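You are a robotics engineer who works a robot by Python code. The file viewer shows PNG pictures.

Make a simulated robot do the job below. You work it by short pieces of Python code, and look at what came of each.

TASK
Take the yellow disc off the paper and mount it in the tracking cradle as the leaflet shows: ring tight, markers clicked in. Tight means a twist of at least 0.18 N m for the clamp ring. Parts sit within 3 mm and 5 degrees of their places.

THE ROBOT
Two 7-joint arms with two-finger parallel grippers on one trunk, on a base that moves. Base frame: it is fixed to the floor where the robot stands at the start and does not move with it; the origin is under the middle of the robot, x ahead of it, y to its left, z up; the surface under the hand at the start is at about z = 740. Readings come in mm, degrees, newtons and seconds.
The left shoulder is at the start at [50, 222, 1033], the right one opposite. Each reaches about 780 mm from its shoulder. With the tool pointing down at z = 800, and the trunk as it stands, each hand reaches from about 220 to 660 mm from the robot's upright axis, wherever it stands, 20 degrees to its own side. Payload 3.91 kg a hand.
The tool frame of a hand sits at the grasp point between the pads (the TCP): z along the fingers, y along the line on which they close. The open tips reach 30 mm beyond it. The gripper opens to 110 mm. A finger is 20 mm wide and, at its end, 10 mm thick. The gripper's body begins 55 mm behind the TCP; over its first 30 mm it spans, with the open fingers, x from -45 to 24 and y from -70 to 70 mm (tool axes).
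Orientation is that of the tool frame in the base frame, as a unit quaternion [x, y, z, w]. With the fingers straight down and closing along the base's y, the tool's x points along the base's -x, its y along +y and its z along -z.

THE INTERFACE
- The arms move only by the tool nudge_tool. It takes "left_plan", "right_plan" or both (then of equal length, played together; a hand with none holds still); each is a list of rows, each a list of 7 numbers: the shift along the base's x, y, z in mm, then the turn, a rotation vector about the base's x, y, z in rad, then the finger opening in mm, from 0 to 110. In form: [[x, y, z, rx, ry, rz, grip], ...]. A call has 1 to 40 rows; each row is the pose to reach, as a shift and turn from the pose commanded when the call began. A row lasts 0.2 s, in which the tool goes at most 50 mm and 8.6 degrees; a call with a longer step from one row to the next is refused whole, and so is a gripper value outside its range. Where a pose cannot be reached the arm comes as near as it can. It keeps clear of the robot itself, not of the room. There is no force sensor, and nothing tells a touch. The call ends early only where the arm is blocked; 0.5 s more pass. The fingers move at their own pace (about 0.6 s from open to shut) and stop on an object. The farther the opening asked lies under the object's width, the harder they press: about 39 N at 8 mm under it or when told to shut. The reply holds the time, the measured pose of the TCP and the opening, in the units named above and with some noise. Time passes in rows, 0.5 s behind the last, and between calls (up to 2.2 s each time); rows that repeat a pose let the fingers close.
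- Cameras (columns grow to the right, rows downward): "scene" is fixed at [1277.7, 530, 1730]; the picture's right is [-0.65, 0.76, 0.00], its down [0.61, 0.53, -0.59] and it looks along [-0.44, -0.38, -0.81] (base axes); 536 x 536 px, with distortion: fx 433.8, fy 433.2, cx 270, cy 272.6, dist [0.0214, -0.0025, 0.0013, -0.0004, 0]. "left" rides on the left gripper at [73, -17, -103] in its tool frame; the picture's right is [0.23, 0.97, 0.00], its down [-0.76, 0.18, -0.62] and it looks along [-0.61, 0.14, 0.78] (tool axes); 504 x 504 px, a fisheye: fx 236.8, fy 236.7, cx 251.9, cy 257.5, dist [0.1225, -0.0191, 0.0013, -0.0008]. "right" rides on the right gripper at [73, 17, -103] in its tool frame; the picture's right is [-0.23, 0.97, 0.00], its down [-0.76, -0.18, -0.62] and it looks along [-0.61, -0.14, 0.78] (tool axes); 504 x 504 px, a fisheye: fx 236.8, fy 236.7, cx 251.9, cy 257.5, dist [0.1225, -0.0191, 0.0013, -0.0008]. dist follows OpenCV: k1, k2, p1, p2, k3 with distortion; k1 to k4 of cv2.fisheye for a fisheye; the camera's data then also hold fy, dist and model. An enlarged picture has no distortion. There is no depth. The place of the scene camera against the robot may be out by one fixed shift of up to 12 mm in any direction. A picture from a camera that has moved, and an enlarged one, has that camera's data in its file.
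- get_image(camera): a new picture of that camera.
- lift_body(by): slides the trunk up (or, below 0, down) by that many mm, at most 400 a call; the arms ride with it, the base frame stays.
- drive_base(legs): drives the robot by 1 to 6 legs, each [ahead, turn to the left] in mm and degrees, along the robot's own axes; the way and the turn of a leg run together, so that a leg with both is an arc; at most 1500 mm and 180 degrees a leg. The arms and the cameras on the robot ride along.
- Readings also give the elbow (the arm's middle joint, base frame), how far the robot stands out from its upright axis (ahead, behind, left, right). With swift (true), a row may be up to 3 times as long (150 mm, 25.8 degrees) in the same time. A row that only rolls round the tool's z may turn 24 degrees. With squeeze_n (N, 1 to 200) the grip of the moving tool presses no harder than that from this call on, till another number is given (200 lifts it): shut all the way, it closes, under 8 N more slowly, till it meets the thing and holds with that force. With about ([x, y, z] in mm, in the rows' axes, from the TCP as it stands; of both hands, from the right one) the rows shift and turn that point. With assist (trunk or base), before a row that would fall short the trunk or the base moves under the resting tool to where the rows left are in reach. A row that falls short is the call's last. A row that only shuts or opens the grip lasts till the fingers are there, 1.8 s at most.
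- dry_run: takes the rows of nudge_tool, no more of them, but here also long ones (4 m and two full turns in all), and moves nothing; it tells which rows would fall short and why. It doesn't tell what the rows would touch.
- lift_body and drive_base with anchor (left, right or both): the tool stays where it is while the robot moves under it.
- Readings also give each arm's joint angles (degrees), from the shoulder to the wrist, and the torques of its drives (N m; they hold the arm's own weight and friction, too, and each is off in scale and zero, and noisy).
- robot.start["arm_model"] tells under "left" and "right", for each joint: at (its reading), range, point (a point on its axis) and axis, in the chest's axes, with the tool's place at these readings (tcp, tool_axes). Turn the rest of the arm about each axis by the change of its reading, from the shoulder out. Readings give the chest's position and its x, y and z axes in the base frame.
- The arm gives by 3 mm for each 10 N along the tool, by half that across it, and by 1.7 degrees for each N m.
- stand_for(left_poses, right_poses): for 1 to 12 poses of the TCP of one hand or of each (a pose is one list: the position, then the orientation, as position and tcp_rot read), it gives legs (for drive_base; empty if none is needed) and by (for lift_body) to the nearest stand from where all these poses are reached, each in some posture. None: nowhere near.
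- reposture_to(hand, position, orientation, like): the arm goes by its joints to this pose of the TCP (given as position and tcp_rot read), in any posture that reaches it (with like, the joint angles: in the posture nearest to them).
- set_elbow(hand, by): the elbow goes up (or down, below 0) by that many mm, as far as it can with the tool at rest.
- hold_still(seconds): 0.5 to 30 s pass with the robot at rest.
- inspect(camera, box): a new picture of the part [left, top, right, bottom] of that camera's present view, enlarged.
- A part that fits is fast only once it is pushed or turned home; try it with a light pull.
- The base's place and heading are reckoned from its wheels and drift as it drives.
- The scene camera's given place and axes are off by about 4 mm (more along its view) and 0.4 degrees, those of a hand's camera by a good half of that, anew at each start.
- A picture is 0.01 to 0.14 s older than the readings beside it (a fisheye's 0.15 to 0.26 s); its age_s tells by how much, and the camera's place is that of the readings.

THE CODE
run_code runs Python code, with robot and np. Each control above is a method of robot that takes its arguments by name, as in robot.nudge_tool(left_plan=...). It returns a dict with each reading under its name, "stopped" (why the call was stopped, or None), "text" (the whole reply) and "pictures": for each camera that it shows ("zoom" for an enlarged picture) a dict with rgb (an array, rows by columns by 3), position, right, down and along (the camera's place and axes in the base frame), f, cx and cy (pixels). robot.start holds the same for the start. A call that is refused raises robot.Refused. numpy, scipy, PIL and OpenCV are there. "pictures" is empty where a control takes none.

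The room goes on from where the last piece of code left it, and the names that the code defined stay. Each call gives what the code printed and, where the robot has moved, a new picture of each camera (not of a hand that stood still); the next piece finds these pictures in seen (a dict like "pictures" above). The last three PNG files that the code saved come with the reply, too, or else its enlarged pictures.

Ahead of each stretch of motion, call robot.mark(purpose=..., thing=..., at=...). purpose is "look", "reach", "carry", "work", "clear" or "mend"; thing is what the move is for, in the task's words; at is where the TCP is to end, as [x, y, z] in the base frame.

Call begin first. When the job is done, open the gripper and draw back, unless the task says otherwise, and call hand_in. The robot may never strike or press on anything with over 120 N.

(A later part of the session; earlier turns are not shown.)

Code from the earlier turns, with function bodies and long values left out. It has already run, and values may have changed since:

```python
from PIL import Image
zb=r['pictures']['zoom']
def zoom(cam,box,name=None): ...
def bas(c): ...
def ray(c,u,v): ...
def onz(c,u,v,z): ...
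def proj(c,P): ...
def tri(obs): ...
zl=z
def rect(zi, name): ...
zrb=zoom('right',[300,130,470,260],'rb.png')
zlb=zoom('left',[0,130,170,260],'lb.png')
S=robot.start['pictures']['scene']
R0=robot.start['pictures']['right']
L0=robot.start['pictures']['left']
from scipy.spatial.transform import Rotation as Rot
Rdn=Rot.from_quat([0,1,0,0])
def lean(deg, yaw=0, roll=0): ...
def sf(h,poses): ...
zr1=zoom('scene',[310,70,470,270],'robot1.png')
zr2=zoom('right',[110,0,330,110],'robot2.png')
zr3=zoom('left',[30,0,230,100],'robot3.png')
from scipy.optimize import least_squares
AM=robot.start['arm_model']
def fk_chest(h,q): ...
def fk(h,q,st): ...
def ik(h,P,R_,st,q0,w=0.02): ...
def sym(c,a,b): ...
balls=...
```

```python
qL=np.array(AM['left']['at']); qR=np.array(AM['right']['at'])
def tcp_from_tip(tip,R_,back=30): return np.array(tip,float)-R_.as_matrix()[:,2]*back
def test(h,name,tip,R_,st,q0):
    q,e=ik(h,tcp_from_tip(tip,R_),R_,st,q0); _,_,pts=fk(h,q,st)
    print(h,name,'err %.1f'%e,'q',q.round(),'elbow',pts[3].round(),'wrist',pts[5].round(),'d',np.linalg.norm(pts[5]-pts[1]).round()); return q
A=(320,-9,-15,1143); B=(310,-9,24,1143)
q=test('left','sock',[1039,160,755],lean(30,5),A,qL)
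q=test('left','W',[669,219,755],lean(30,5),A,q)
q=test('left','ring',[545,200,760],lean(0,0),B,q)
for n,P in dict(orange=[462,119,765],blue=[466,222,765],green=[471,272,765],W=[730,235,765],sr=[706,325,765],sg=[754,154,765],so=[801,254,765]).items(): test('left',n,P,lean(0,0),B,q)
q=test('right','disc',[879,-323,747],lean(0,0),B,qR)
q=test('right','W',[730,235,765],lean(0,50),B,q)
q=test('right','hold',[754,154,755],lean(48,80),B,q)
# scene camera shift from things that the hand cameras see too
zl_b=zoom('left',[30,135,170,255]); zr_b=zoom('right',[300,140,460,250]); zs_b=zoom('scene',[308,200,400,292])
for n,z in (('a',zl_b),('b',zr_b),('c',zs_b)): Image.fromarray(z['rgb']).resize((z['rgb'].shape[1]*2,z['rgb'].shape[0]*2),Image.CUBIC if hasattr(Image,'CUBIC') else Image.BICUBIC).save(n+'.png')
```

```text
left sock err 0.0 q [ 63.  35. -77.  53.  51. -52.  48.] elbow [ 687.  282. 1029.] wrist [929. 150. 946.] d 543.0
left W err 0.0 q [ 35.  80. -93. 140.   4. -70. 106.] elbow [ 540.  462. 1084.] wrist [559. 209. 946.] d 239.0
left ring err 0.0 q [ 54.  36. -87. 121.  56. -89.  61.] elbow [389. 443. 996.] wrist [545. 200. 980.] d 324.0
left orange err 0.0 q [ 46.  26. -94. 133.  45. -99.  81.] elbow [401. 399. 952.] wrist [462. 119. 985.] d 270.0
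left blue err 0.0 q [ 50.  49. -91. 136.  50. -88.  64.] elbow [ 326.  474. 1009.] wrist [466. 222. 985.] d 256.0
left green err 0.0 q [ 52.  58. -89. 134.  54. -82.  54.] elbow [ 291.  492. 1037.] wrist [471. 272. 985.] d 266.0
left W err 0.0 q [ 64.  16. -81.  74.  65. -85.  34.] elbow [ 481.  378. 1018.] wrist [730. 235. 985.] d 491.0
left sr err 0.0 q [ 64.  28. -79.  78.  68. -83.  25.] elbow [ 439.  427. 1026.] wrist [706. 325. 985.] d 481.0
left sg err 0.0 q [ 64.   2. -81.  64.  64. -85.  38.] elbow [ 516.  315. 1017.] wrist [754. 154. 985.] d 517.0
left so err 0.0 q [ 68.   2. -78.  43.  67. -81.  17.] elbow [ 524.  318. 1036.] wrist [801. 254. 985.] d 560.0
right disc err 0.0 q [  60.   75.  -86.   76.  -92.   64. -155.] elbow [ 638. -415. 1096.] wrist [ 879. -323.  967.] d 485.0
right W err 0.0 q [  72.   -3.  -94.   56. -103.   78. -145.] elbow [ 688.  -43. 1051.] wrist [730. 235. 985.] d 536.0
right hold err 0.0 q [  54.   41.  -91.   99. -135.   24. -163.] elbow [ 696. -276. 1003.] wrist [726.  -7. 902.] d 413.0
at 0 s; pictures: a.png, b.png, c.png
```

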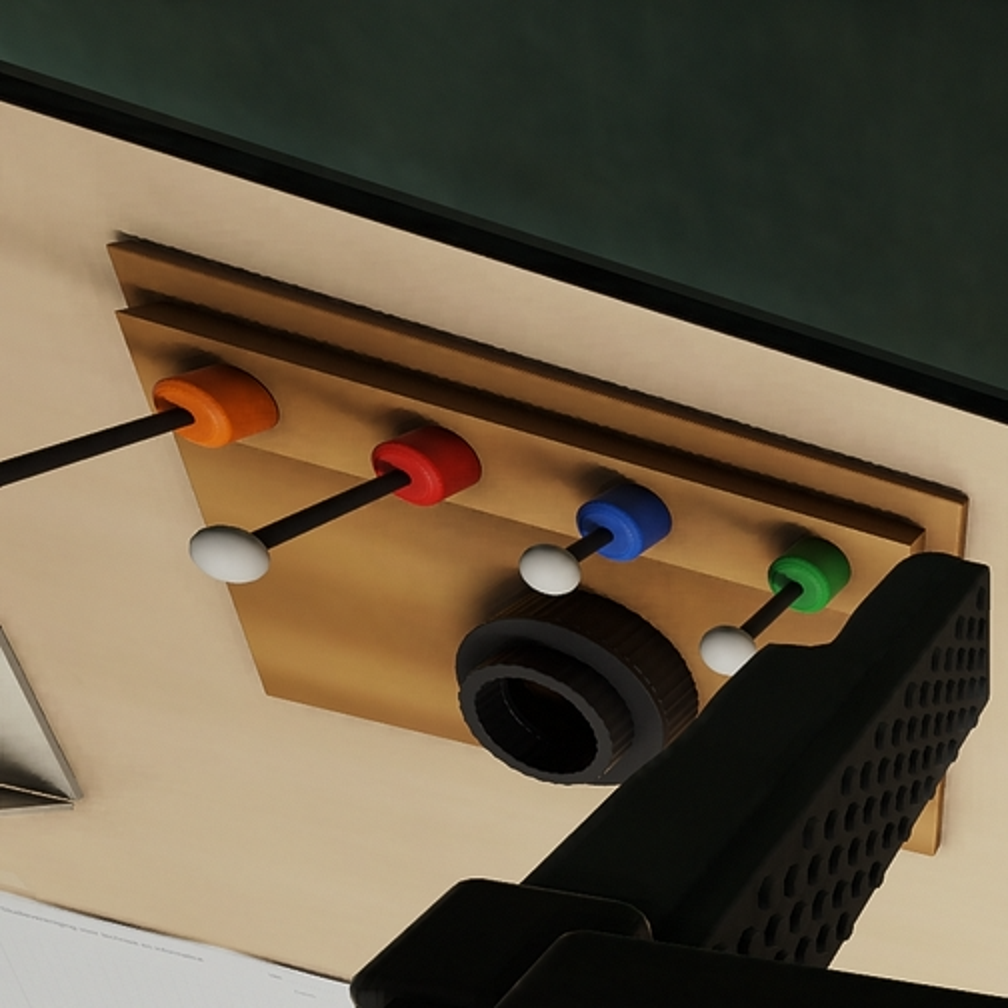

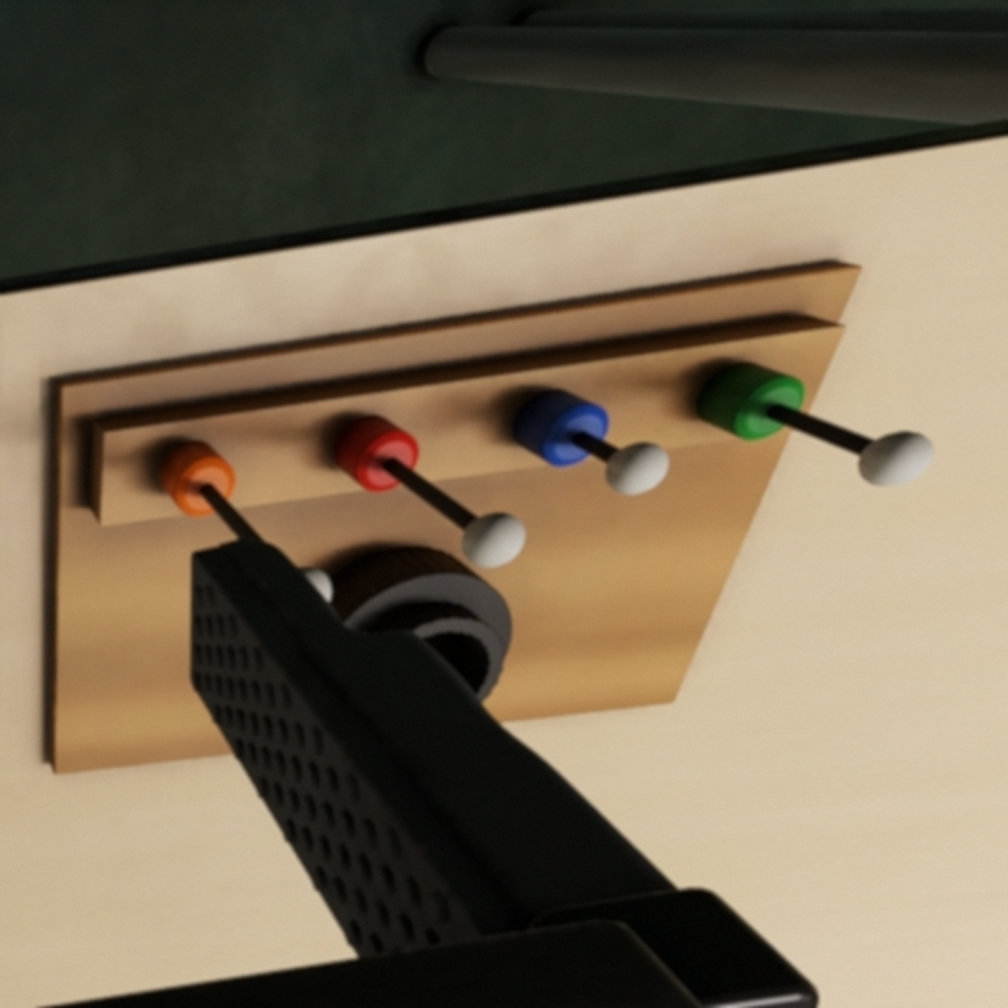

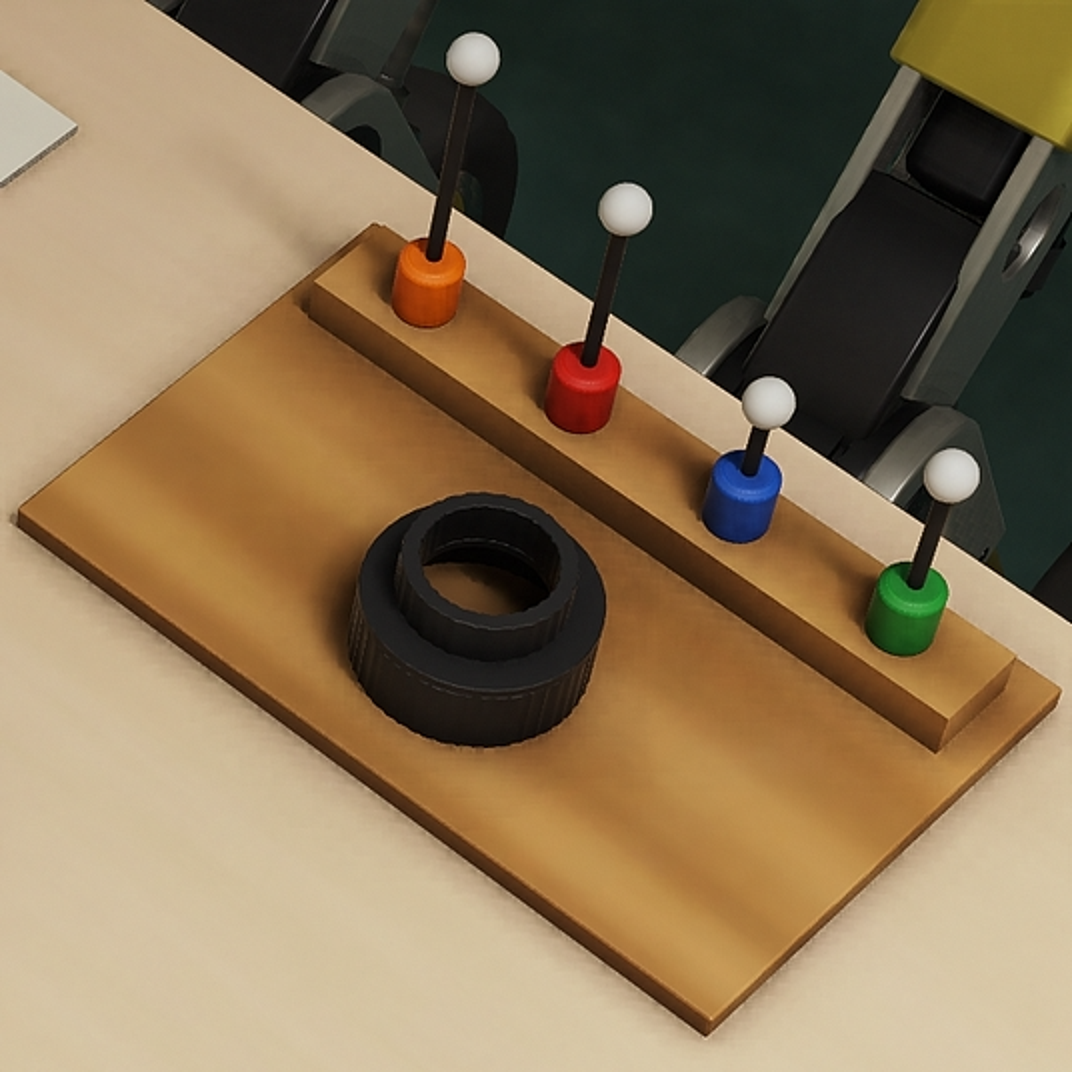

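```python
def h2(u,v): return ((u-0.5)/2,(v-0.5)/2)
OB={'L':(zl_b,dict(br=(107,246),bl=(966,503),fr=(267,694),fl=(936,854),rbr=(116,312),rbl=(922,530),Br=(230,554),Bb=(550,570),Bg=(729,651),Jo=(183,417),Jr=(402,480),Jb=(604,536),Jg=(793,588))),
    'R':(zr_b,dict(br=(62,386),bl=(861,267),fr=(56,773),fl=(675,702),rbr=(104,430),rfr=(101,525),rbl=(845,325),Br=(494,540),Bb=(637,468),Bg=(896,459),Jo=(206,490),Jr=(389,464),Jb=(577,439),Jg=(774,412))),
    'S':(zs_b,dict(bl=(1061,691),fr=(19,511),fl=(709,1021),rfr=(315,280),rbl=(1016,657),Bo=(473,58),Br=(625,209),Bb=(769,402),Bg=(951,475),Jo=(434,257),Jr=(589,361),Jb=(749,471),Jg=(915,583)))}
def adj(c,d):
    c=dict(c); c['position']=np.array(c['position'])+d[:3]; Rm=Rot.from_rotvec(np.radians(d[3:6]))
    for k in ('right','down','along'): c[k]=Rm.apply(np.array(c[k],float))
    return c
names=sorted({n for c,o in OB.values() for n in o})
def obs_of(n): return [(c,*h2(*o[n])) for c,o in OB.values() if n in o]
P0={n:(tri(obs_of(n))[0] if len(obs_of(n))>1 else np.array([460,119,848.])) for n in names}
def res(x):
    r=[]; Pn=dict(zip(names,x[18:].reshape(-1,3)))
    for i,(k,(c,o)) in enumerate(OB.items()):
        d=x[6*i:6*i+6]; cc=adj(c,d)
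        for n,uv in o.items(): r+=list((proj(cc,Pn[n])[0]-h2(*uv))/0.8)
        r+=list(d[:3]/(7 if k=='S' else 1.6))+list(d[3:]/(0.3 if k=='S' else 0.25))
    r+=list((proj(adj(zlb,x[:6]),Pn['Bo'])[0]-(94,270))/1.0)
    for a in 'orbg': r+=list((Pn['B'+a]-Pn['J'+a])[:2]/0.3)
    for a,b in (('br','bl'),('bl','fl'),('fl','fr'),('Jo','Jr'),('Jr','Jb'),('Jb','Jg'),('rbr','rbl'),('rbr','rfr')): r.append((Pn[a][2]-Pn[b][2])/0.2)
    return np.array(r)
s=least_squares(res,np.r_[np.zeros(18),np.ravel([P0[n] for n in names])])
np.set_printoptions(precision=2,suppress=True)
print(s.x[:18].reshape(3,6),np.sqrt(np.mean(s.fun**2)))
PB=dict(zip(names,s.x[18:].reshape(-1,3)))
for n in names: print(n,PB[n])
dS=s.x[12:18].copy()
cs=adj(zs_b,dS)
print('board thickness',[onz(cs,*h2(708,1037),z) for z in (736,738,740,742)])
```

```text
[[ 0.56 -0.03 -1.18  0.38  0.03 -0.05]
 [-0.31  0.08  0.77 -0.25  0.3   0.21]
 [-4.75 -1.01  7.85 -0.1   0.   -0.14]] 0.9268258330918699
Bb [466.33 222.99 801.89]
Bg [470.55 273.29 817.19]
Bo [457.76 122.12 846.64]
Br [462.18 172.67 831.9 ]
Jb [466.46 222.88 776.17]
Jg [470.52 273.22 776.27]
Jo [457.88 122.19 776.  ]
Jr [462.23 172.67 776.08]
bl [448.5  310.91 742.37]
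br [430.28  89.57 742.34]
fl [588.65 298.76 742.31]
fr [570.16  77.8  742.22]
rbl [457.19 300.35 755.95]
rbr [441.58  98.15 756.14]
rfr [469.2   95.75 756.29]
board thickness [array([588.41, 299.46, 736.  ]), array([589.78, 299.92, 738.  ]), array([591.15, 300.38, 740.  ]), array([592.51, 300.84, 742.  ])]
at 0 s; pictures: none, as the robot has not moved
```

```python
from scipy.interpolate import PchipInterpolator
from scipy.spatial.transform import RotationSpline
last={}
def show(r,extra=()):
    global last; last=r
    print('t',r['clock'],'stopped',r['stopped'])
    for h in ('left','right'):
        if h+'_position' in r: print(' ',h,r[h+'_position'],'q',r[h+'_tcp_rot'],'grip',r[h+'_grip_width'],'\n     j',r[h+'_joint angles'],'tq',r[h+'_joint torques'],'elbow',r[h+'_elbow'])
    print('  base',r.get('robot x, y, heading'),'chest',r.get('chest position'))
def pose(h,r=None):
    r=r or last; return np.array(r[h+'_position'],float),Rot.from_quat(r[h+'_tcp_rot'])
def stand(r=None):
    r=r or last; c=r['chest position']; a=r['chest axes'][0]; return (c[0],c[1],r['robot x, y, heading'][2],c[2])
def SZ(box,name=None,up=2):
    z=adj(zoom('scene',box),dS)
    if name: save(z['rgb'],name,up)
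    return z
def save(rgb,name,up=2): Image.fromarray(rgb).resize((int(rgb.shape[1]*up),int(rgb.shape[0]*up)),Image.BICUBIC).save(name)
Sc=adj(S,dS)
def Sat(P,size=88,name=None,up=2):
    u,v=proj(Sc,P)[0]; return SZ([u-size/2,v-size/2,u+size/2,v+size/2],name,up)
zc0=Sat([1100,178,750],96,'cr0.png'); zd0=Sat([875,-323,745],60,'d0.png')
r=robot.get_image(camera='left'); print([k for k in r]); 
robot.mark(purpose='reach',thing='tracking cradle',at=[1015,158,774])
r=robot.lift_body(by=110); show(r)
r=robot.drive_base(legs=[[250,0],[78,-5]]); show(r); print(r['text'])
```

```text
['stopped', 'text', 'taken', 'pictures']
t 2.0 stopped None
  left [383.8, 428.1, 1083.2] q [0.0, 1.0, 0.001, -0.001] grip 110.1 
     j [88.6, 76.8, -63.3, 98.4, 93.6, -115.2, 22.3] tq [8.1, -0.7, 5.51, -0.66, 0.08, -0.05, -0.01] elbow [136.1, 510.0, 1148.5]
  right [403.8, 12.0, 1089.0] q [0.0, 1.0, 0.0, 0.0] grip 110.0 
     j [93.7, 8.8, -68.6, 89.3, -86.3, 112.0, -98.1] tq [11.2, 0.33, 4.5, -0.99, 0.04, 0.07, 0.03] elbow [343.0, -248.6, 1169.6]
  base [-3.4, 1.2, 0.2] chest [0.3, -0.4, 1143.2]
t 8.1 stopped stopped in leg 1: the robot was blocked (the scanner: something stands in the base's way); the commanded pose is now the measured one
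  left [614.8, 423.3, 1085.0] q [0.004, 1.0, 0.0, 0.0] grip 110.1 
     j [88.7, 76.8, -63.3, 98.3, 93.6, -115.2, 22.3] tq [7.65, -0.18, 5.17, -0.43, 0.01, 0.03, -0.01] elbow [368.0, 507.1, 1151.7]
  right [631.7, 9.2, 1090.2] q [0.004, 1.0, 0.0, 0.0] grip 110.0 
     j [93.8, 8.8, -68.6, 89.2, -86.3, 112.0, -98.1] tq [10.89, 0.53, 4.27, -0.61, -0.09, -0.04, 0.06] elbow [574.7, -250.0, 1169.8]
  base [228.6, 0.3, -0.3] chest [229.0, -0.3, 1143.6]
clock: 8.1
left_position: [614.8, 423.3, 1085.0]
left_tcp_rot: [0.004, 1.0, 0.0, 0.0]
left_grip_width: 110.1
left_joint angles: [88.7, 76.8, -63.3, 98.3, 93.6, -115.2, 22.3]
left_joint torques: [7.65, -0.18, 5.17, -0.43, 0.01, 0.03, -0.01]
left_elbow: [368.0, 507.1, 1151.7]
right_position: [631.7, 9.2, 1090.2]
right_tcp_rot: [0.004, 1.0, 0.0, 0.0]
right_grip_width: 110.0
right_joint angles: [93.8, 8.8, -68.6, 89.2, -86.3, 112.0, -98.1]
right_joint torques: [10.89, 0.53, 4.27, -0.61, -0.09, -0.04, 0.06]
right_elbow: [574.7, -250.0, 1169.8]
trunk travel left (down, up): [-386.0, 97.0]
robot x, y, heading: [228.6, 0.3, -0.3]
stands out: [448.0, 293.0, 569.0, 312.0]
chest position: [229.0, -0.3, 1143.6]
chest axes: [[1.0, -0.0065, 0.0], [0.0065, 1.0, 0.0], [0.0, 0.0, 1.0]]
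stopped in leg 1: the robot was blocked (the scanner: something stands in the base's way); the commanded pose is now the measured one
at 8 s; pictures: scene, right, left, cr0.png, d0.png
```

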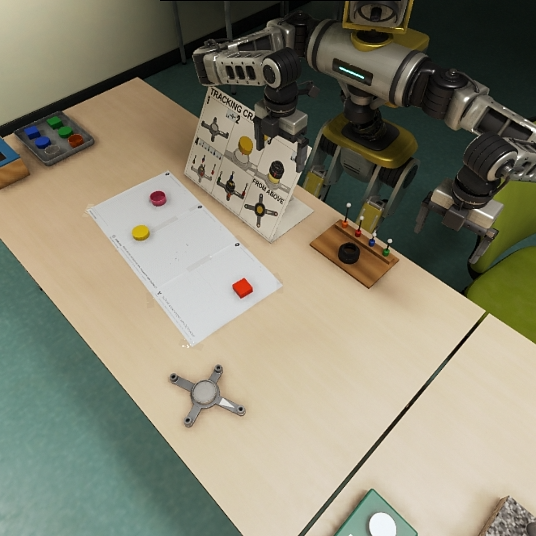

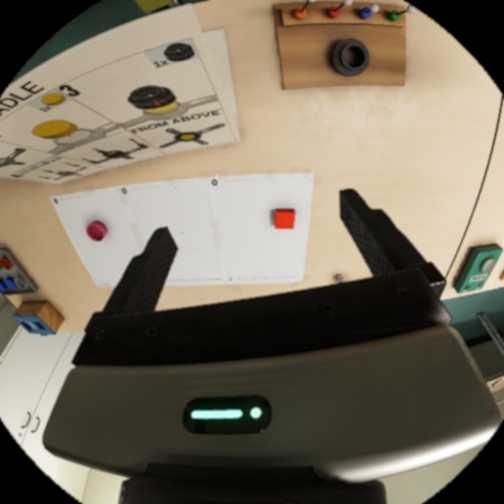

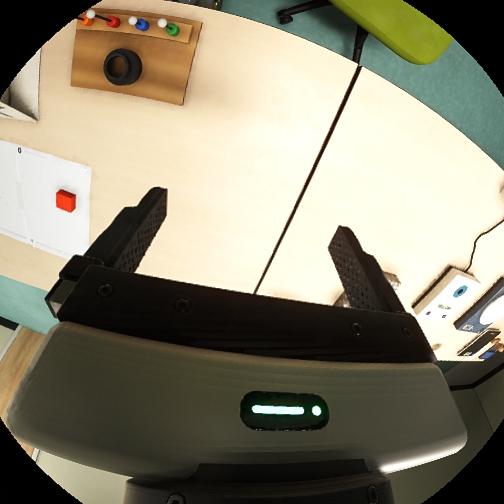

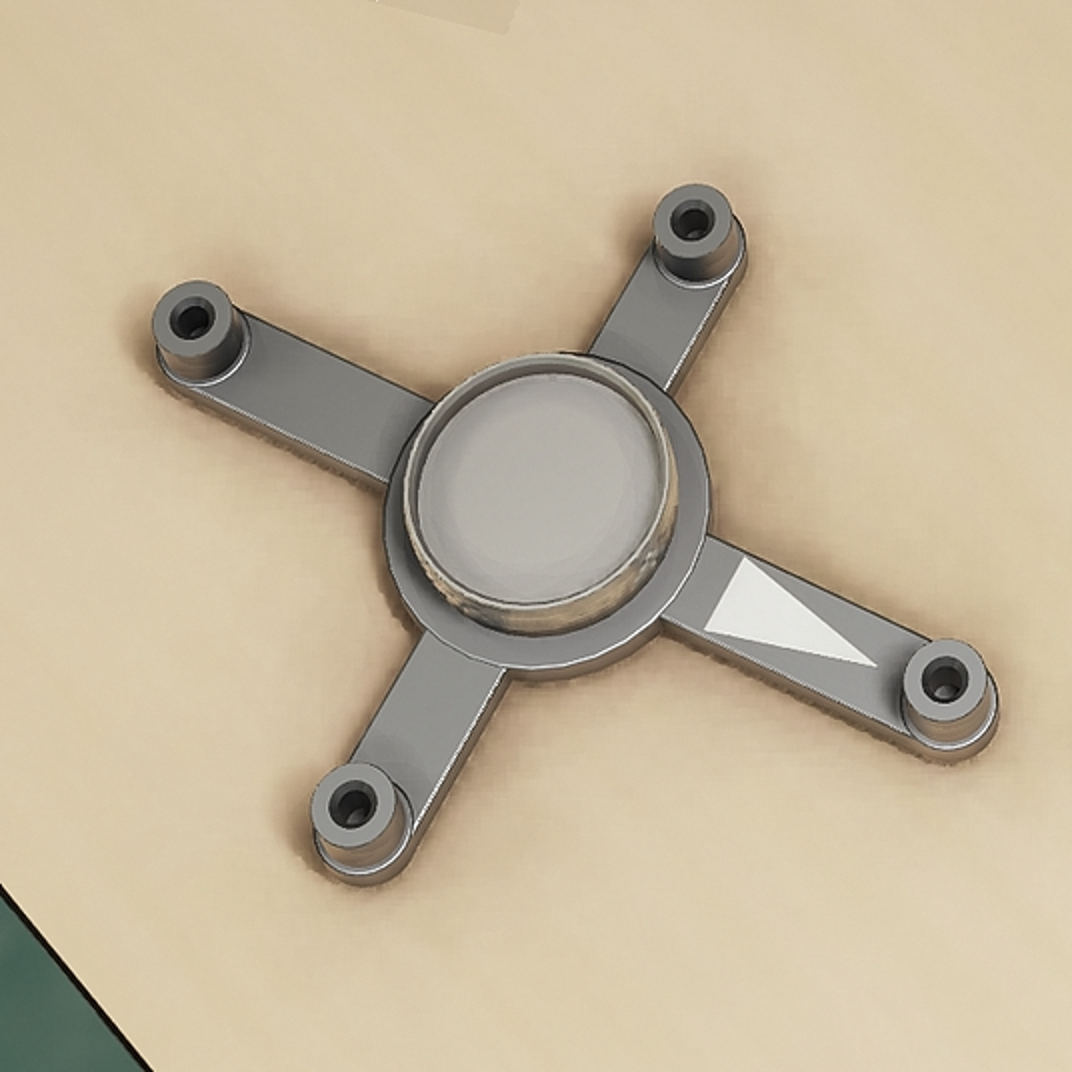

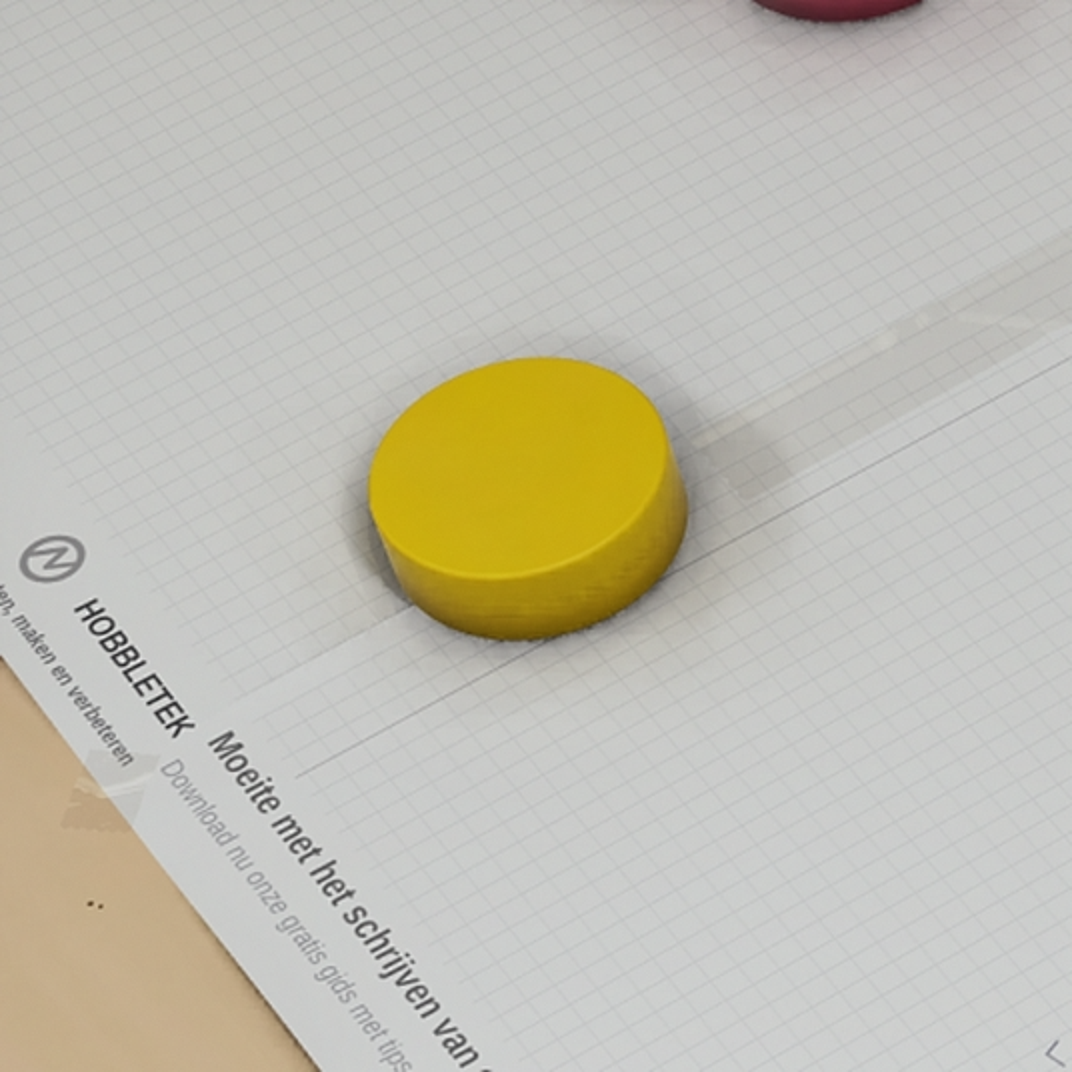

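```python
def sf(h,poses,poses2=None):
    kw={h+'_poses':[list(map(float,P))+list(map(float,R.as_quat())) for P,R in poses]}
    if poses2: kw[('right' if h=='left' else 'left')+'_poses']=[list(map(float,P))+list(map(float,R.as_quat())) for P,R in poses2]
    r=robot.stand_for(**kw)
    if r['legs'] is None: return None
    x,y,t=last['robot x, y, heading']
    for a,b in r['legs']:
        x+=a*np.cos(np.radians(t+b/2)); y+=a*np.sin(np.radians(t+b/2)); t+=b
    return (round(x),round(y),round(t),r['by'])
for P in ([1015,158,774],[960,158,774],[900,158,774],[879,-323,775],[1100,178,790]):
    for d in (0,20,38,55,75):
        print(P,d,[sf(h,[(P,lean(d))]) for h in ('left','right')])
print('high')
for x in (850,900,950,1000,1050,1100): print(x,[sf(h,[([x,150,1350],lean(90))]) for h in ('left','right')])
z=SZ([290,100,450,260],'legs.png')
```

```text
[1015, 158, 774] 0 [(1353, -80, 0, 0.0), (1430, 219, -15, 0.0)]
[1015, 158, 774] 20 [(1354, -6, 0, -100.0), (229, 75, 90, -300.0)]
[1015, 158, 774] 38 [(229, 0, -30, -300.0), (229, 0, 90, -300.0)]
[1015, 158, 774] 55 [(229, 0, -30, -300.0), (229, 0, 90, -300.0)]
[1015, 158, 774] 75 [(229, 0, -30, -300.0), (229, 0, 90, -300.0)]
[960, 158, 774] 0 [(1354, -6, 0, -100.0), (229, 75, 90, -300.0)]
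[960, 158, 774] 20 [(229, 75, -30, -200.0), (229, 0, 90, -300.0)]
[960, 158, 774] 38 [(229, 0, -30, -300.0), (229, 0, 90, -300.0)]
[960, 158, 774] 55 [(229, 0, -15, -200.0), (154, 76, 60, -200.0)]
[960, 158, 774] 75 [(229, 0, -15, -200.0), (229, 75, 30, -300.0)]
[900, 158, 774] 0 [(229, 75, -30, -200.0), (229, 75, 90, -300.0)]
[900, 158, 774] 20 [(229, 75, -30, -100.0), (229, 0, 90, -300.0)]
[900, 158, 774] 38 [(229, 0, -15, -100.0), (229, 75, 30, -300.0)]
[900, 158, 774] 55 [(229, 0, 0, -200.0), (229, 75, 30, -300.0)]
[900, 158, 774] 75 [(229, 0, 0, -200.0), (229, 75, 15, -300.0)]
[879, -323, 775] 0 [(229, 0, -90, -300.0), (228, -75, 15, -200.0)]
[879, -323, 775] 20 [(152, -299, -60, -100.0), (228, -75, 15, -200.0)]
[879, -323, 775] 38 [(227, -375, -15, -300.0), (229, 0, 15, -100.0)]
[879, -323, 775] 55 [(227, -300, -15, -200.0), (229, 0, 0, -200.0)]
[879, -323, 775] 75 [(227, -375, 0, -200.0), (229, 0, 0, -200.0)]
[1100, 178, 790] 0 [(1353, -80, 0, 0.0), (1430, 219, 0, 0.0)]
[1100, 178, 790] 20 [(1353, -80, 0, 0.0), (1430, 219, -15, 0.0)]
[1100, 178, 790] 38 [(1353, -80, 0, 0.0), (1429, 143, -30, -100.0)]
[1100, 178, 790] 55 [(1354, -6, 0, -200.0), (229, 75, 90, -300.0)]
[1100, 178, 790] 75 [(229, 0, -30, -300.0), (229, 75, 90, -300.0)]
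high
850 [(229, 0, 0, 0.0), (154, 76, 30, 0.0)]
900 [(229, 0, 0, 0.0), (154, 76, 60, 0.0)]
950 [(154, 1, -30, 0.0), (154, 76, 60, 0.0)]
1000 [(229, 75, -30, -100.0), (154, 76, 90, 0.0)]
1050 [(154, 76, -90, 0.0), (154, 76, 90, 0.0)]
1100 [(1428, -155, 60, 0.0), (1429, -6, -90, 0.0)]
at 8 s; pictures: scene, legs.png
```

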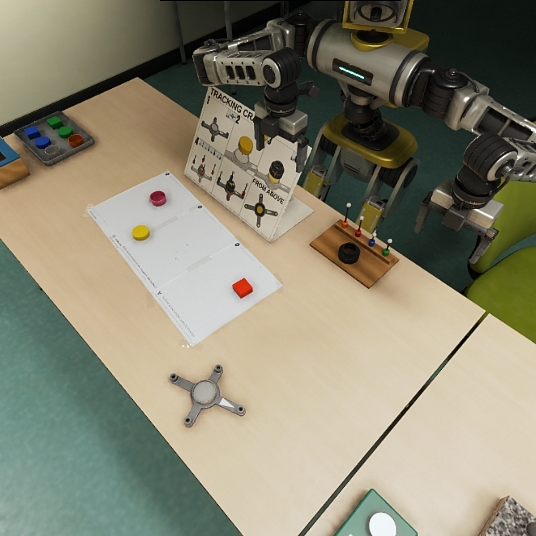

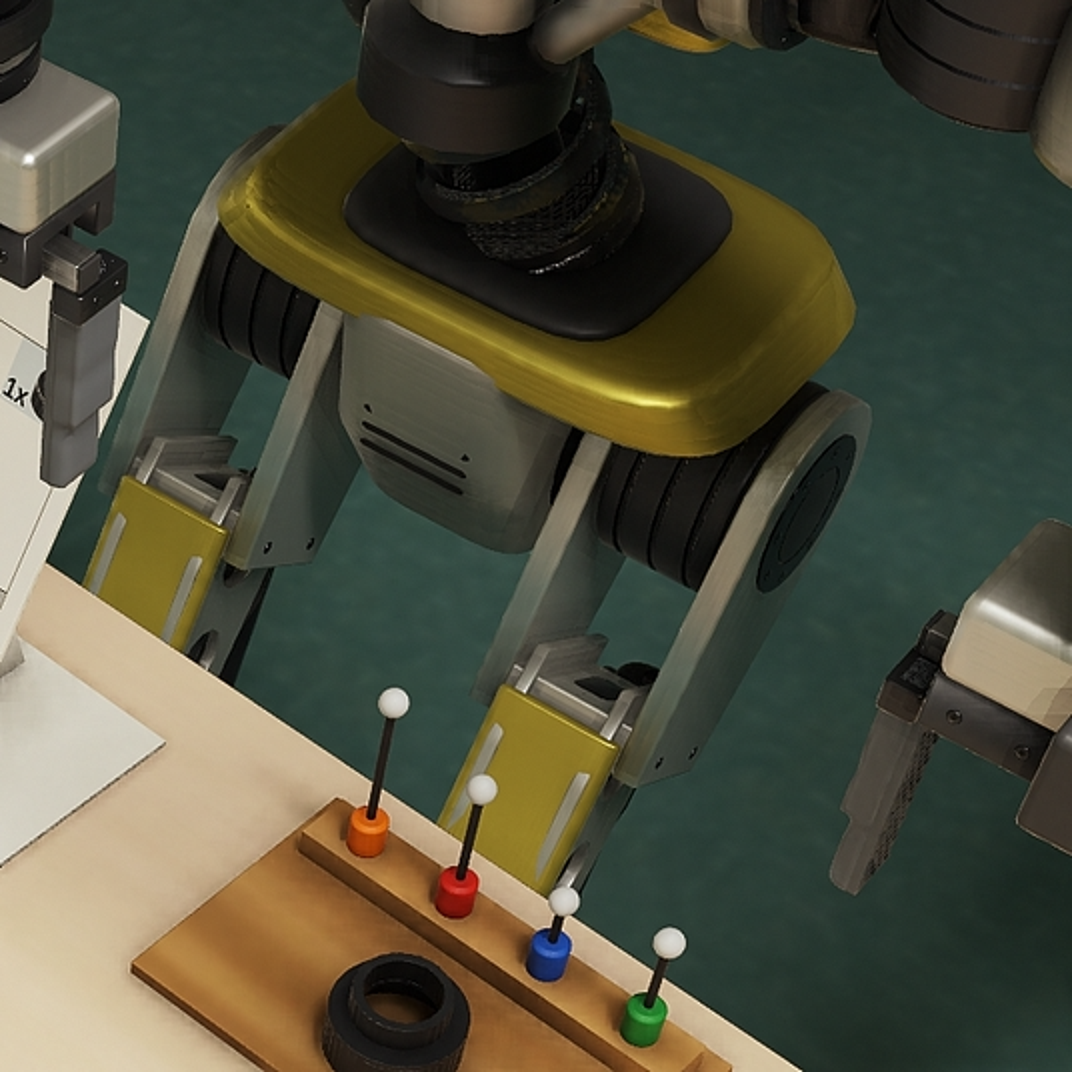

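```python
def symc(c,a,b,x0):
    def f(p): return np.r_[proj(c,[p[0],-p[1],p[2]])[0]-a,proj(c,[p[0],p[1],p[2]])[0]-b]
    s=least_squares(f,[x0,100,750]); return s.x,s.fun
print('cover top outer/inner',symc(z,h2(125,477),h2(617,743),230),symc(z,h2(226,531),h2(507,686),230))
print('pelvis',symc(z,h2(222,215),h2(715,450),200))
keep=([480,200,1050],lean(0))
for zt,ld in ((774,38),(1000,70),(1150,90),(1300,90),(1450,90)):
    out=[]
    for x in range(900,1300,25):
        s_=sf('left',[([x,100,zt],lean(ld)),([480,100,zt+150],lean(ld))]); out.append((x,s_))
        if s_ is None: break
    print(zt,out)
zch=SZ([440,110,536,350],'chair.png',1.5); zch2=zoom('left',[260,0,470,110],'chair2.png')
```

```text
cover top outer/inner (array([271.62, 152.31, 694.98]), array([ 0.65, -1.18, -0.61,  1.1 ])) (array([269.19,  87.67, 691.75]), array([ 0.04, -0.07, -0.04,  0.07]))
pelvis (array([224.84, 139.83, 840.93]), array([ 1.22, -2.45, -1.13,  2.27]))
774 [(900, (228, -75, -15, -300.0)), (925, (229, 0, -30, -300.0)), (950, (229, 0, -30, -300.0)), (975, (229, 0, -30, -300.0)), (1000, (229, 0, -30, -300.0)), (1025, (229, 0, -30, -300.0)), (1050, (229, 75, -90, -300.0)), (1075, (229, 75, -90, -300.0)), (1100, (229, 75, -90, -300.0)), (1125, None)]
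1000 [(900, (228, -150, 0, -200.0)), (925, (228, -75, -15, -200.0)), (950, (228, -75, -15, -200.0)), (975, (228, -75, -15, -200.0)), (1000, (228, -75, -15, -200.0)), (1025, (228, -75, -15, -200.0)), (1050, (229, 0, -30, -300.0)), (1075, (154, 1, -60, -200.0)), (1100, None)]
1150 [(900, (228, -150, 0, -100.0)), (925, (228, -150, 0, -100.0)), (950, (228, -75, -15, -100.0)), (975, (228, -75, -15, -100.0)), (1000, (228, -75, -15, -100.0)), (1025, (228, -75, -15, -100.0)), (1050, (228, -75, -15, -100.0)), (1075, (154, 1, -60, -100.0)), (1100, (154, 1, -60, -100.0)), (1125, None)]
1300 [(900, (228, -75, -15, -100.0)), (925, (228, -75, -15, -100.0)), (950, (154, 1, -30, 0.0)), (975, (154, 1, -30, 0.0)), (1000, (154, 1, -30, 0.0)), (1025, (154, 1, -30, 0.0)), (1050, (154, 76, -90, 0.0)), (1075, (154, 76, -90, 0.0)), (1100, None)]
1450 [(900, (229, 0, 0, 0.0)), (925, (153, -74, -30, 0.0)), (950, (153, -74, -30, 0.0)), (975, (154, 76, -90, 0.0)), (1000, (154, 76, -90, 0.0)), (1025, (154, 76, -90, 0.0)), (1050, None)]
at 8 s; pictures: scene, chair.png, chair2.png
```

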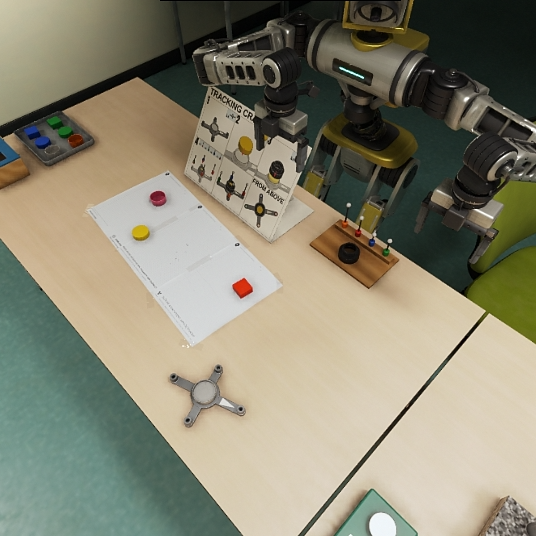

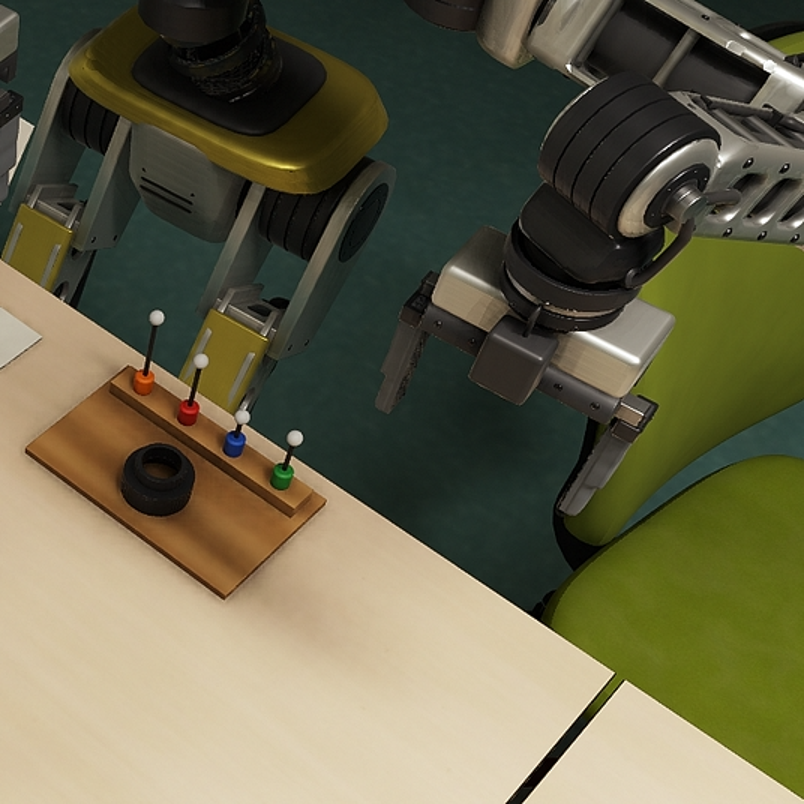

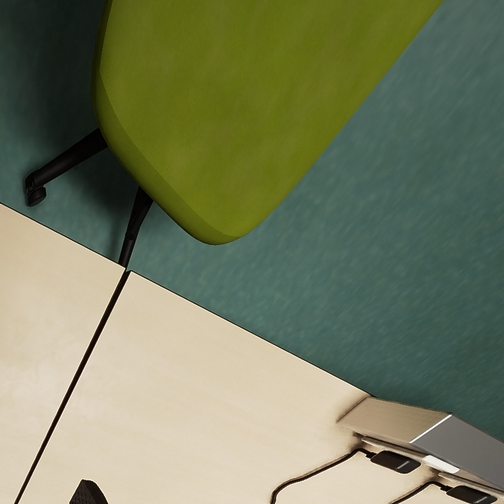

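```python
zlc=adj(zl,dS); ZT=736.5
for (u,v),b in (((143,27),onz(zlc,65,302,ZT)),((457,224),onz(zlc,331,515,ZT))):
    zs=np.arange(960,1030); k=np.argmin([abs(np.linalg.norm(onz(zlc,u,v,z_)-b)-297)+(0.2*(z_<975)) for z_ in zs]); print(b,onz(zlc,u,v,zs[k]))
socks0={n:onz(zc0,*h2(*uv),ZT+18) for n,uv in dict(blue=(692,219),green=(192,318),orange=(352,804),red=(944,680)).items()}; print(socks0)
robot.mark(purpose='reach',thing='tracking cradle',at=[1015,158,774])
r=robot.set_elbow(hand='right',by=60); show(r)
if r['right_elbow'][2]>1195:
    r=robot.lift_body(by=-100); show(r)
    r=robot.drive_base(legs=[[0,-19]]); show(r)
```

```text
[ 599.97 -439.29  736.5 ] [ 421.23 -458.46  975.  ]
[640.63 -14.09 736.5 ] [452.49 -25.58 966.  ]
{'blue': array([1030.09,  152.91,  754.5 ]), 'green': array([1115.63,   87.9 ,  754.5 ]), 'orange': array([1163.83,  189.46,  754.5 ]), 'red': array([1067.97,  262.54,  754.5 ])}
t 9.0 stopped None
  left [614.6, 423.3, 1085.0] q [0.004, 1.0, 0.0, 0.0] grip 110.1 
     j [88.7, 76.8, -63.2, 98.3, 93.6, -115.2, 22.3] tq [7.91, -0.54, 5.28, -0.49, 0.04, -0.05, 0.0] elbow [368.3, 502.6, 1149.4]
  right [631.3, 9.3, 1090.0] q [0.004, 1.0, 0.0, 0.0] grip 110.0 
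     j [105.6, 11.7, -83.3, 89.2, -74.6, 99.9, -100.2] tq [10.62, 1.34, 4.73, -2.04, -0.02, 0.01, 0.02] elbow [562.2, -268.0, 1224.9]
  base [228.6, 0.3, -0.3] chest [228.8, -0.4, 1143.4]
t 10.9 stopped None
  left [615.4, 424.9, 985.2] q [0.004, 1.0, 0.0, 0.0] grip 110.1 
     j [87.9, 76.7, -62.4, 98.3, 93.5, -115.3, 22.3] tq [7.23, 0.38, 4.9, -0.17, -0.04, 0.12, -0.02] elbow [368.0, 505.5, 1050.5]
  right [632.5, 9.1, 990.8] q [0.004, 1.0, 0.0, 0.0] grip 110.0 
     j [105.5, 11.7, -83.2, 89.2, -74.7, 99.9, -100.3] tq [10.22, 0.92, 4.22, -1.81, -0.21, -0.11, 0.11] elbow [560.0, -263.3, 1129.7]
  base [228.6, 0.3, -0.3] chest [228.7, -0.0, 1044.4]
t 12.4 stopped None
  left [733.7, 276.2, 984.8] q [0.167, 0.986, 0.0, 0.0] grip 110.1 
     j [87.9, 76.7, -62.4, 98.3, 93.4, -115.3, 22.2] tq [7.16, 0.32, 5.28, -0.31, 0.09, 0.13, -0.05] elbow [524.2, 434.4, 1050.5]
  right [612.5, -122.8, 990.2] q [0.167, 0.986, 0.0, 0.0] grip 110.0 
     j [105.4, 11.8, -83.2, 89.4, -74.7, 99.8, -100.2] tq [11.04, 0.81, 4.23, -2.47, -0.11, 0.03, 0.09] elbow [454.9, -358.5, 1125.3]
  base [228.6, -3.9, -19.1] chest [228.8, 0.3, 1044.4]
at 12 s; pictures: scene, right, left
```

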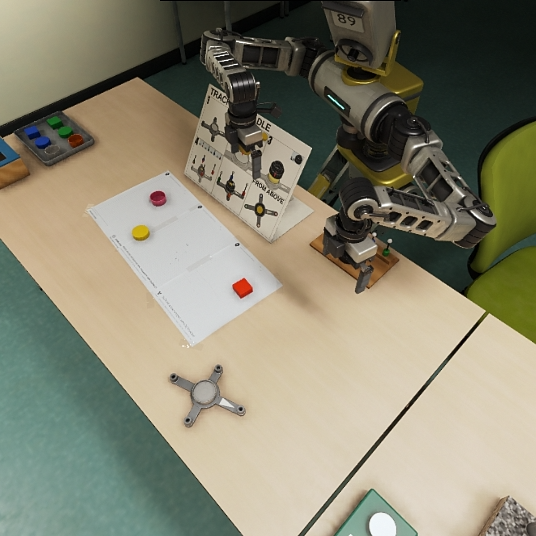

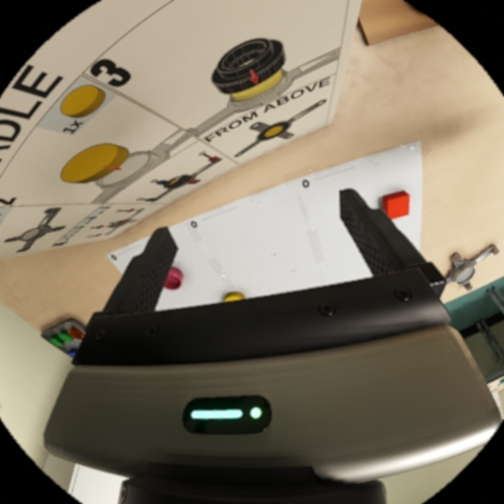

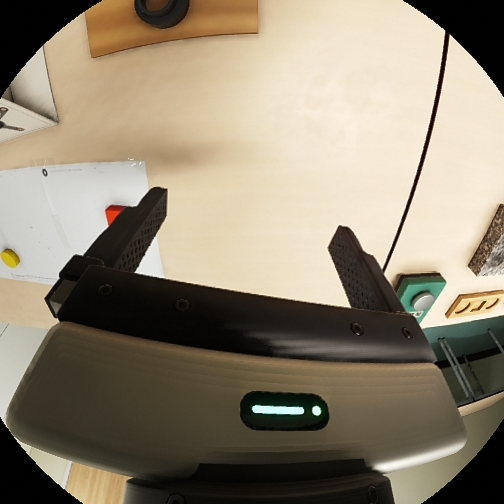

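```python
def path(P0,R0_,g0,wps,v=36,w=7.0,nmin=3,n=None):
    """smooth rows from (P0,R0_) through waypoints (P,R,grip)"""
    Ps=np.array([P0]+[np.array(p,float) for p,_,_ in wps]); Rs=Rot.concatenate([R0_]+[r for _,r,_ in wps]); gs=np.array([g0]+[g for _,_,g in wps],float)
    rv=(Rs*R0_.inv()).as_rotvec()
    seg=np.maximum(np.maximum(np.linalg.norm(np.diff(Ps,axis=0),axis=1)/v,np.degrees((Rs[1:]*Rs[:-1].inv()).magnitude())/w),0.05)
    t=np.r_[0,np.cumsum(seg)]
    f=PchipInterpolator(t,np.c_[Ps-P0,rv,gs])
    N=n or max(nmin,int(np.ceil(t[-1]*1.15+1.5)))
    while True:
        k=np.arange(1,N+1); ramp=min(2.5,N/2); vel=np.minimum(1,np.minimum(k,N+1-k)/(ramp+0.5)); s=np.cumsum(vel)/vel.sum()*t[-1]
        rows=f(np.minimum(s,t[-1])); a=np.vstack([np.zeros(7),rows])
        dp=np.linalg.norm(np.diff(a[:,:3],axis=0),axis=1).max(); Rr=Rot.from_rotvec(a[:,3:6]); dr=np.degrees((Rr[1:]*Rr[:-1].inv()).magnitude()).max()
        if dp<=47 and dr<=8.3: break
        N+=1
    rows[:,6]=np.clip(rows[:,6],0,110)
    return [[float(x) for x in r_] for r_ in rows]
GR={'left':110,'right':110}
def plan(h,wps,**k):
    P,R_=pose(h); return path(P,R_,GR[h],wps,**k)
def go(L=None,Rr=None,hold=0,dry=False,quiet=False,**kw):
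    global last
    if L is not None and Rr is not None:
        n=max(len(L),len(Rr)); L=L+[L[-1]]*(n-len(L)); Rr=Rr+[Rr[-1]]*(n-len(Rr))
    a={}
    if L is not None: a['left_plan']=L+[L[-1]]*hold
    if Rr is not None: a['right_plan']=Rr+[Rr[-1]]*hold
    if dry:
        r=robot.dry_run(**a); print('DRY',r['text']); return r
    r=robot.nudge_tool(**a,**kw)
    if L is not None: GR['left']=L[-1][6]
    if Rr is not None: GR['right']=Rr[-1][6]
    if quiet: last=r
    else: show(r)
    return r
Rg=lean(40,3); zt=Rg.as_matrix()[:,2]
tipG=np.array([1030,153,751.5])
pre=tcp_from_tip(tipG,Rg)-zt*35+[0,0,12]
L=plan('left',[(pre+[-70,20,70],lean(30,0),60),(pre,Rg,45)])
print(len(L),pre)
d=go(L+[list(np.r_[tcp_from_tip(tipG,Rg)-pose('left')[0],L[-1][3:]])],dry=True)
```

```text
13 [988.28 150.81 813.29]
DRY every row is in reach
at 12 s; pictures: scene
```

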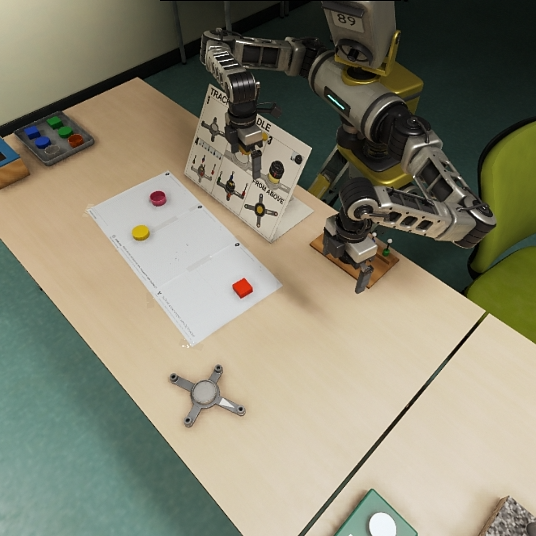

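```python
r=go(L)
def HZ(h,P,size=100,name=None,up=2):
    c=robot.get_image(camera=h)['pictures'][h]; u,v=proj(c,P)[0]
    b=np.array([u-size/2,v-size/2,u+size/2,v+size/2]); b[[0,2]]+=max(0,-b[0])-max(0,b[2]-504); b[[1,3]]+=max(0,-b[1])-max(0,b[3]-504)
    z=zoom(h,b)
    if name: save(z['rgb'],name,up)
    return z
zh=HZ('left',[1030,153,765],150,'h.png'); zs=Sat([1030,153,775],80,'s.png')
```

```text
t 15.7 stopped None
  left [988.6, 149.7, 813.4] q [-0.024, 0.939, 0.011, 0.342] grip 45.0 
     j [71.8, 42.6, -72.6, 60.7, 47.7, -58.1, 47.5] tq [14.4, 1.3, 5.1, 0.73, -0.32, 0.35, -0.03] elbow [622.0, 293.8, 973.0]
  right [612.6, -124.1, 990.7] q [0.168, 0.986, 0.0, 0.0] grip 110.0 
     j [105.7, 11.7, -83.0, 89.1, -74.5, 100.1, -100.3] tq [10.59, 1.18, 4.31, -1.93, -0.11, -0.01, 0.05] elbow [456.8, -356.9, 1124.6]
  base [228.6, -3.9, -19.1] chest [229.2, -0.7, 1041.3]
at 16 s; pictures: scene, left, h.png, s.png
```

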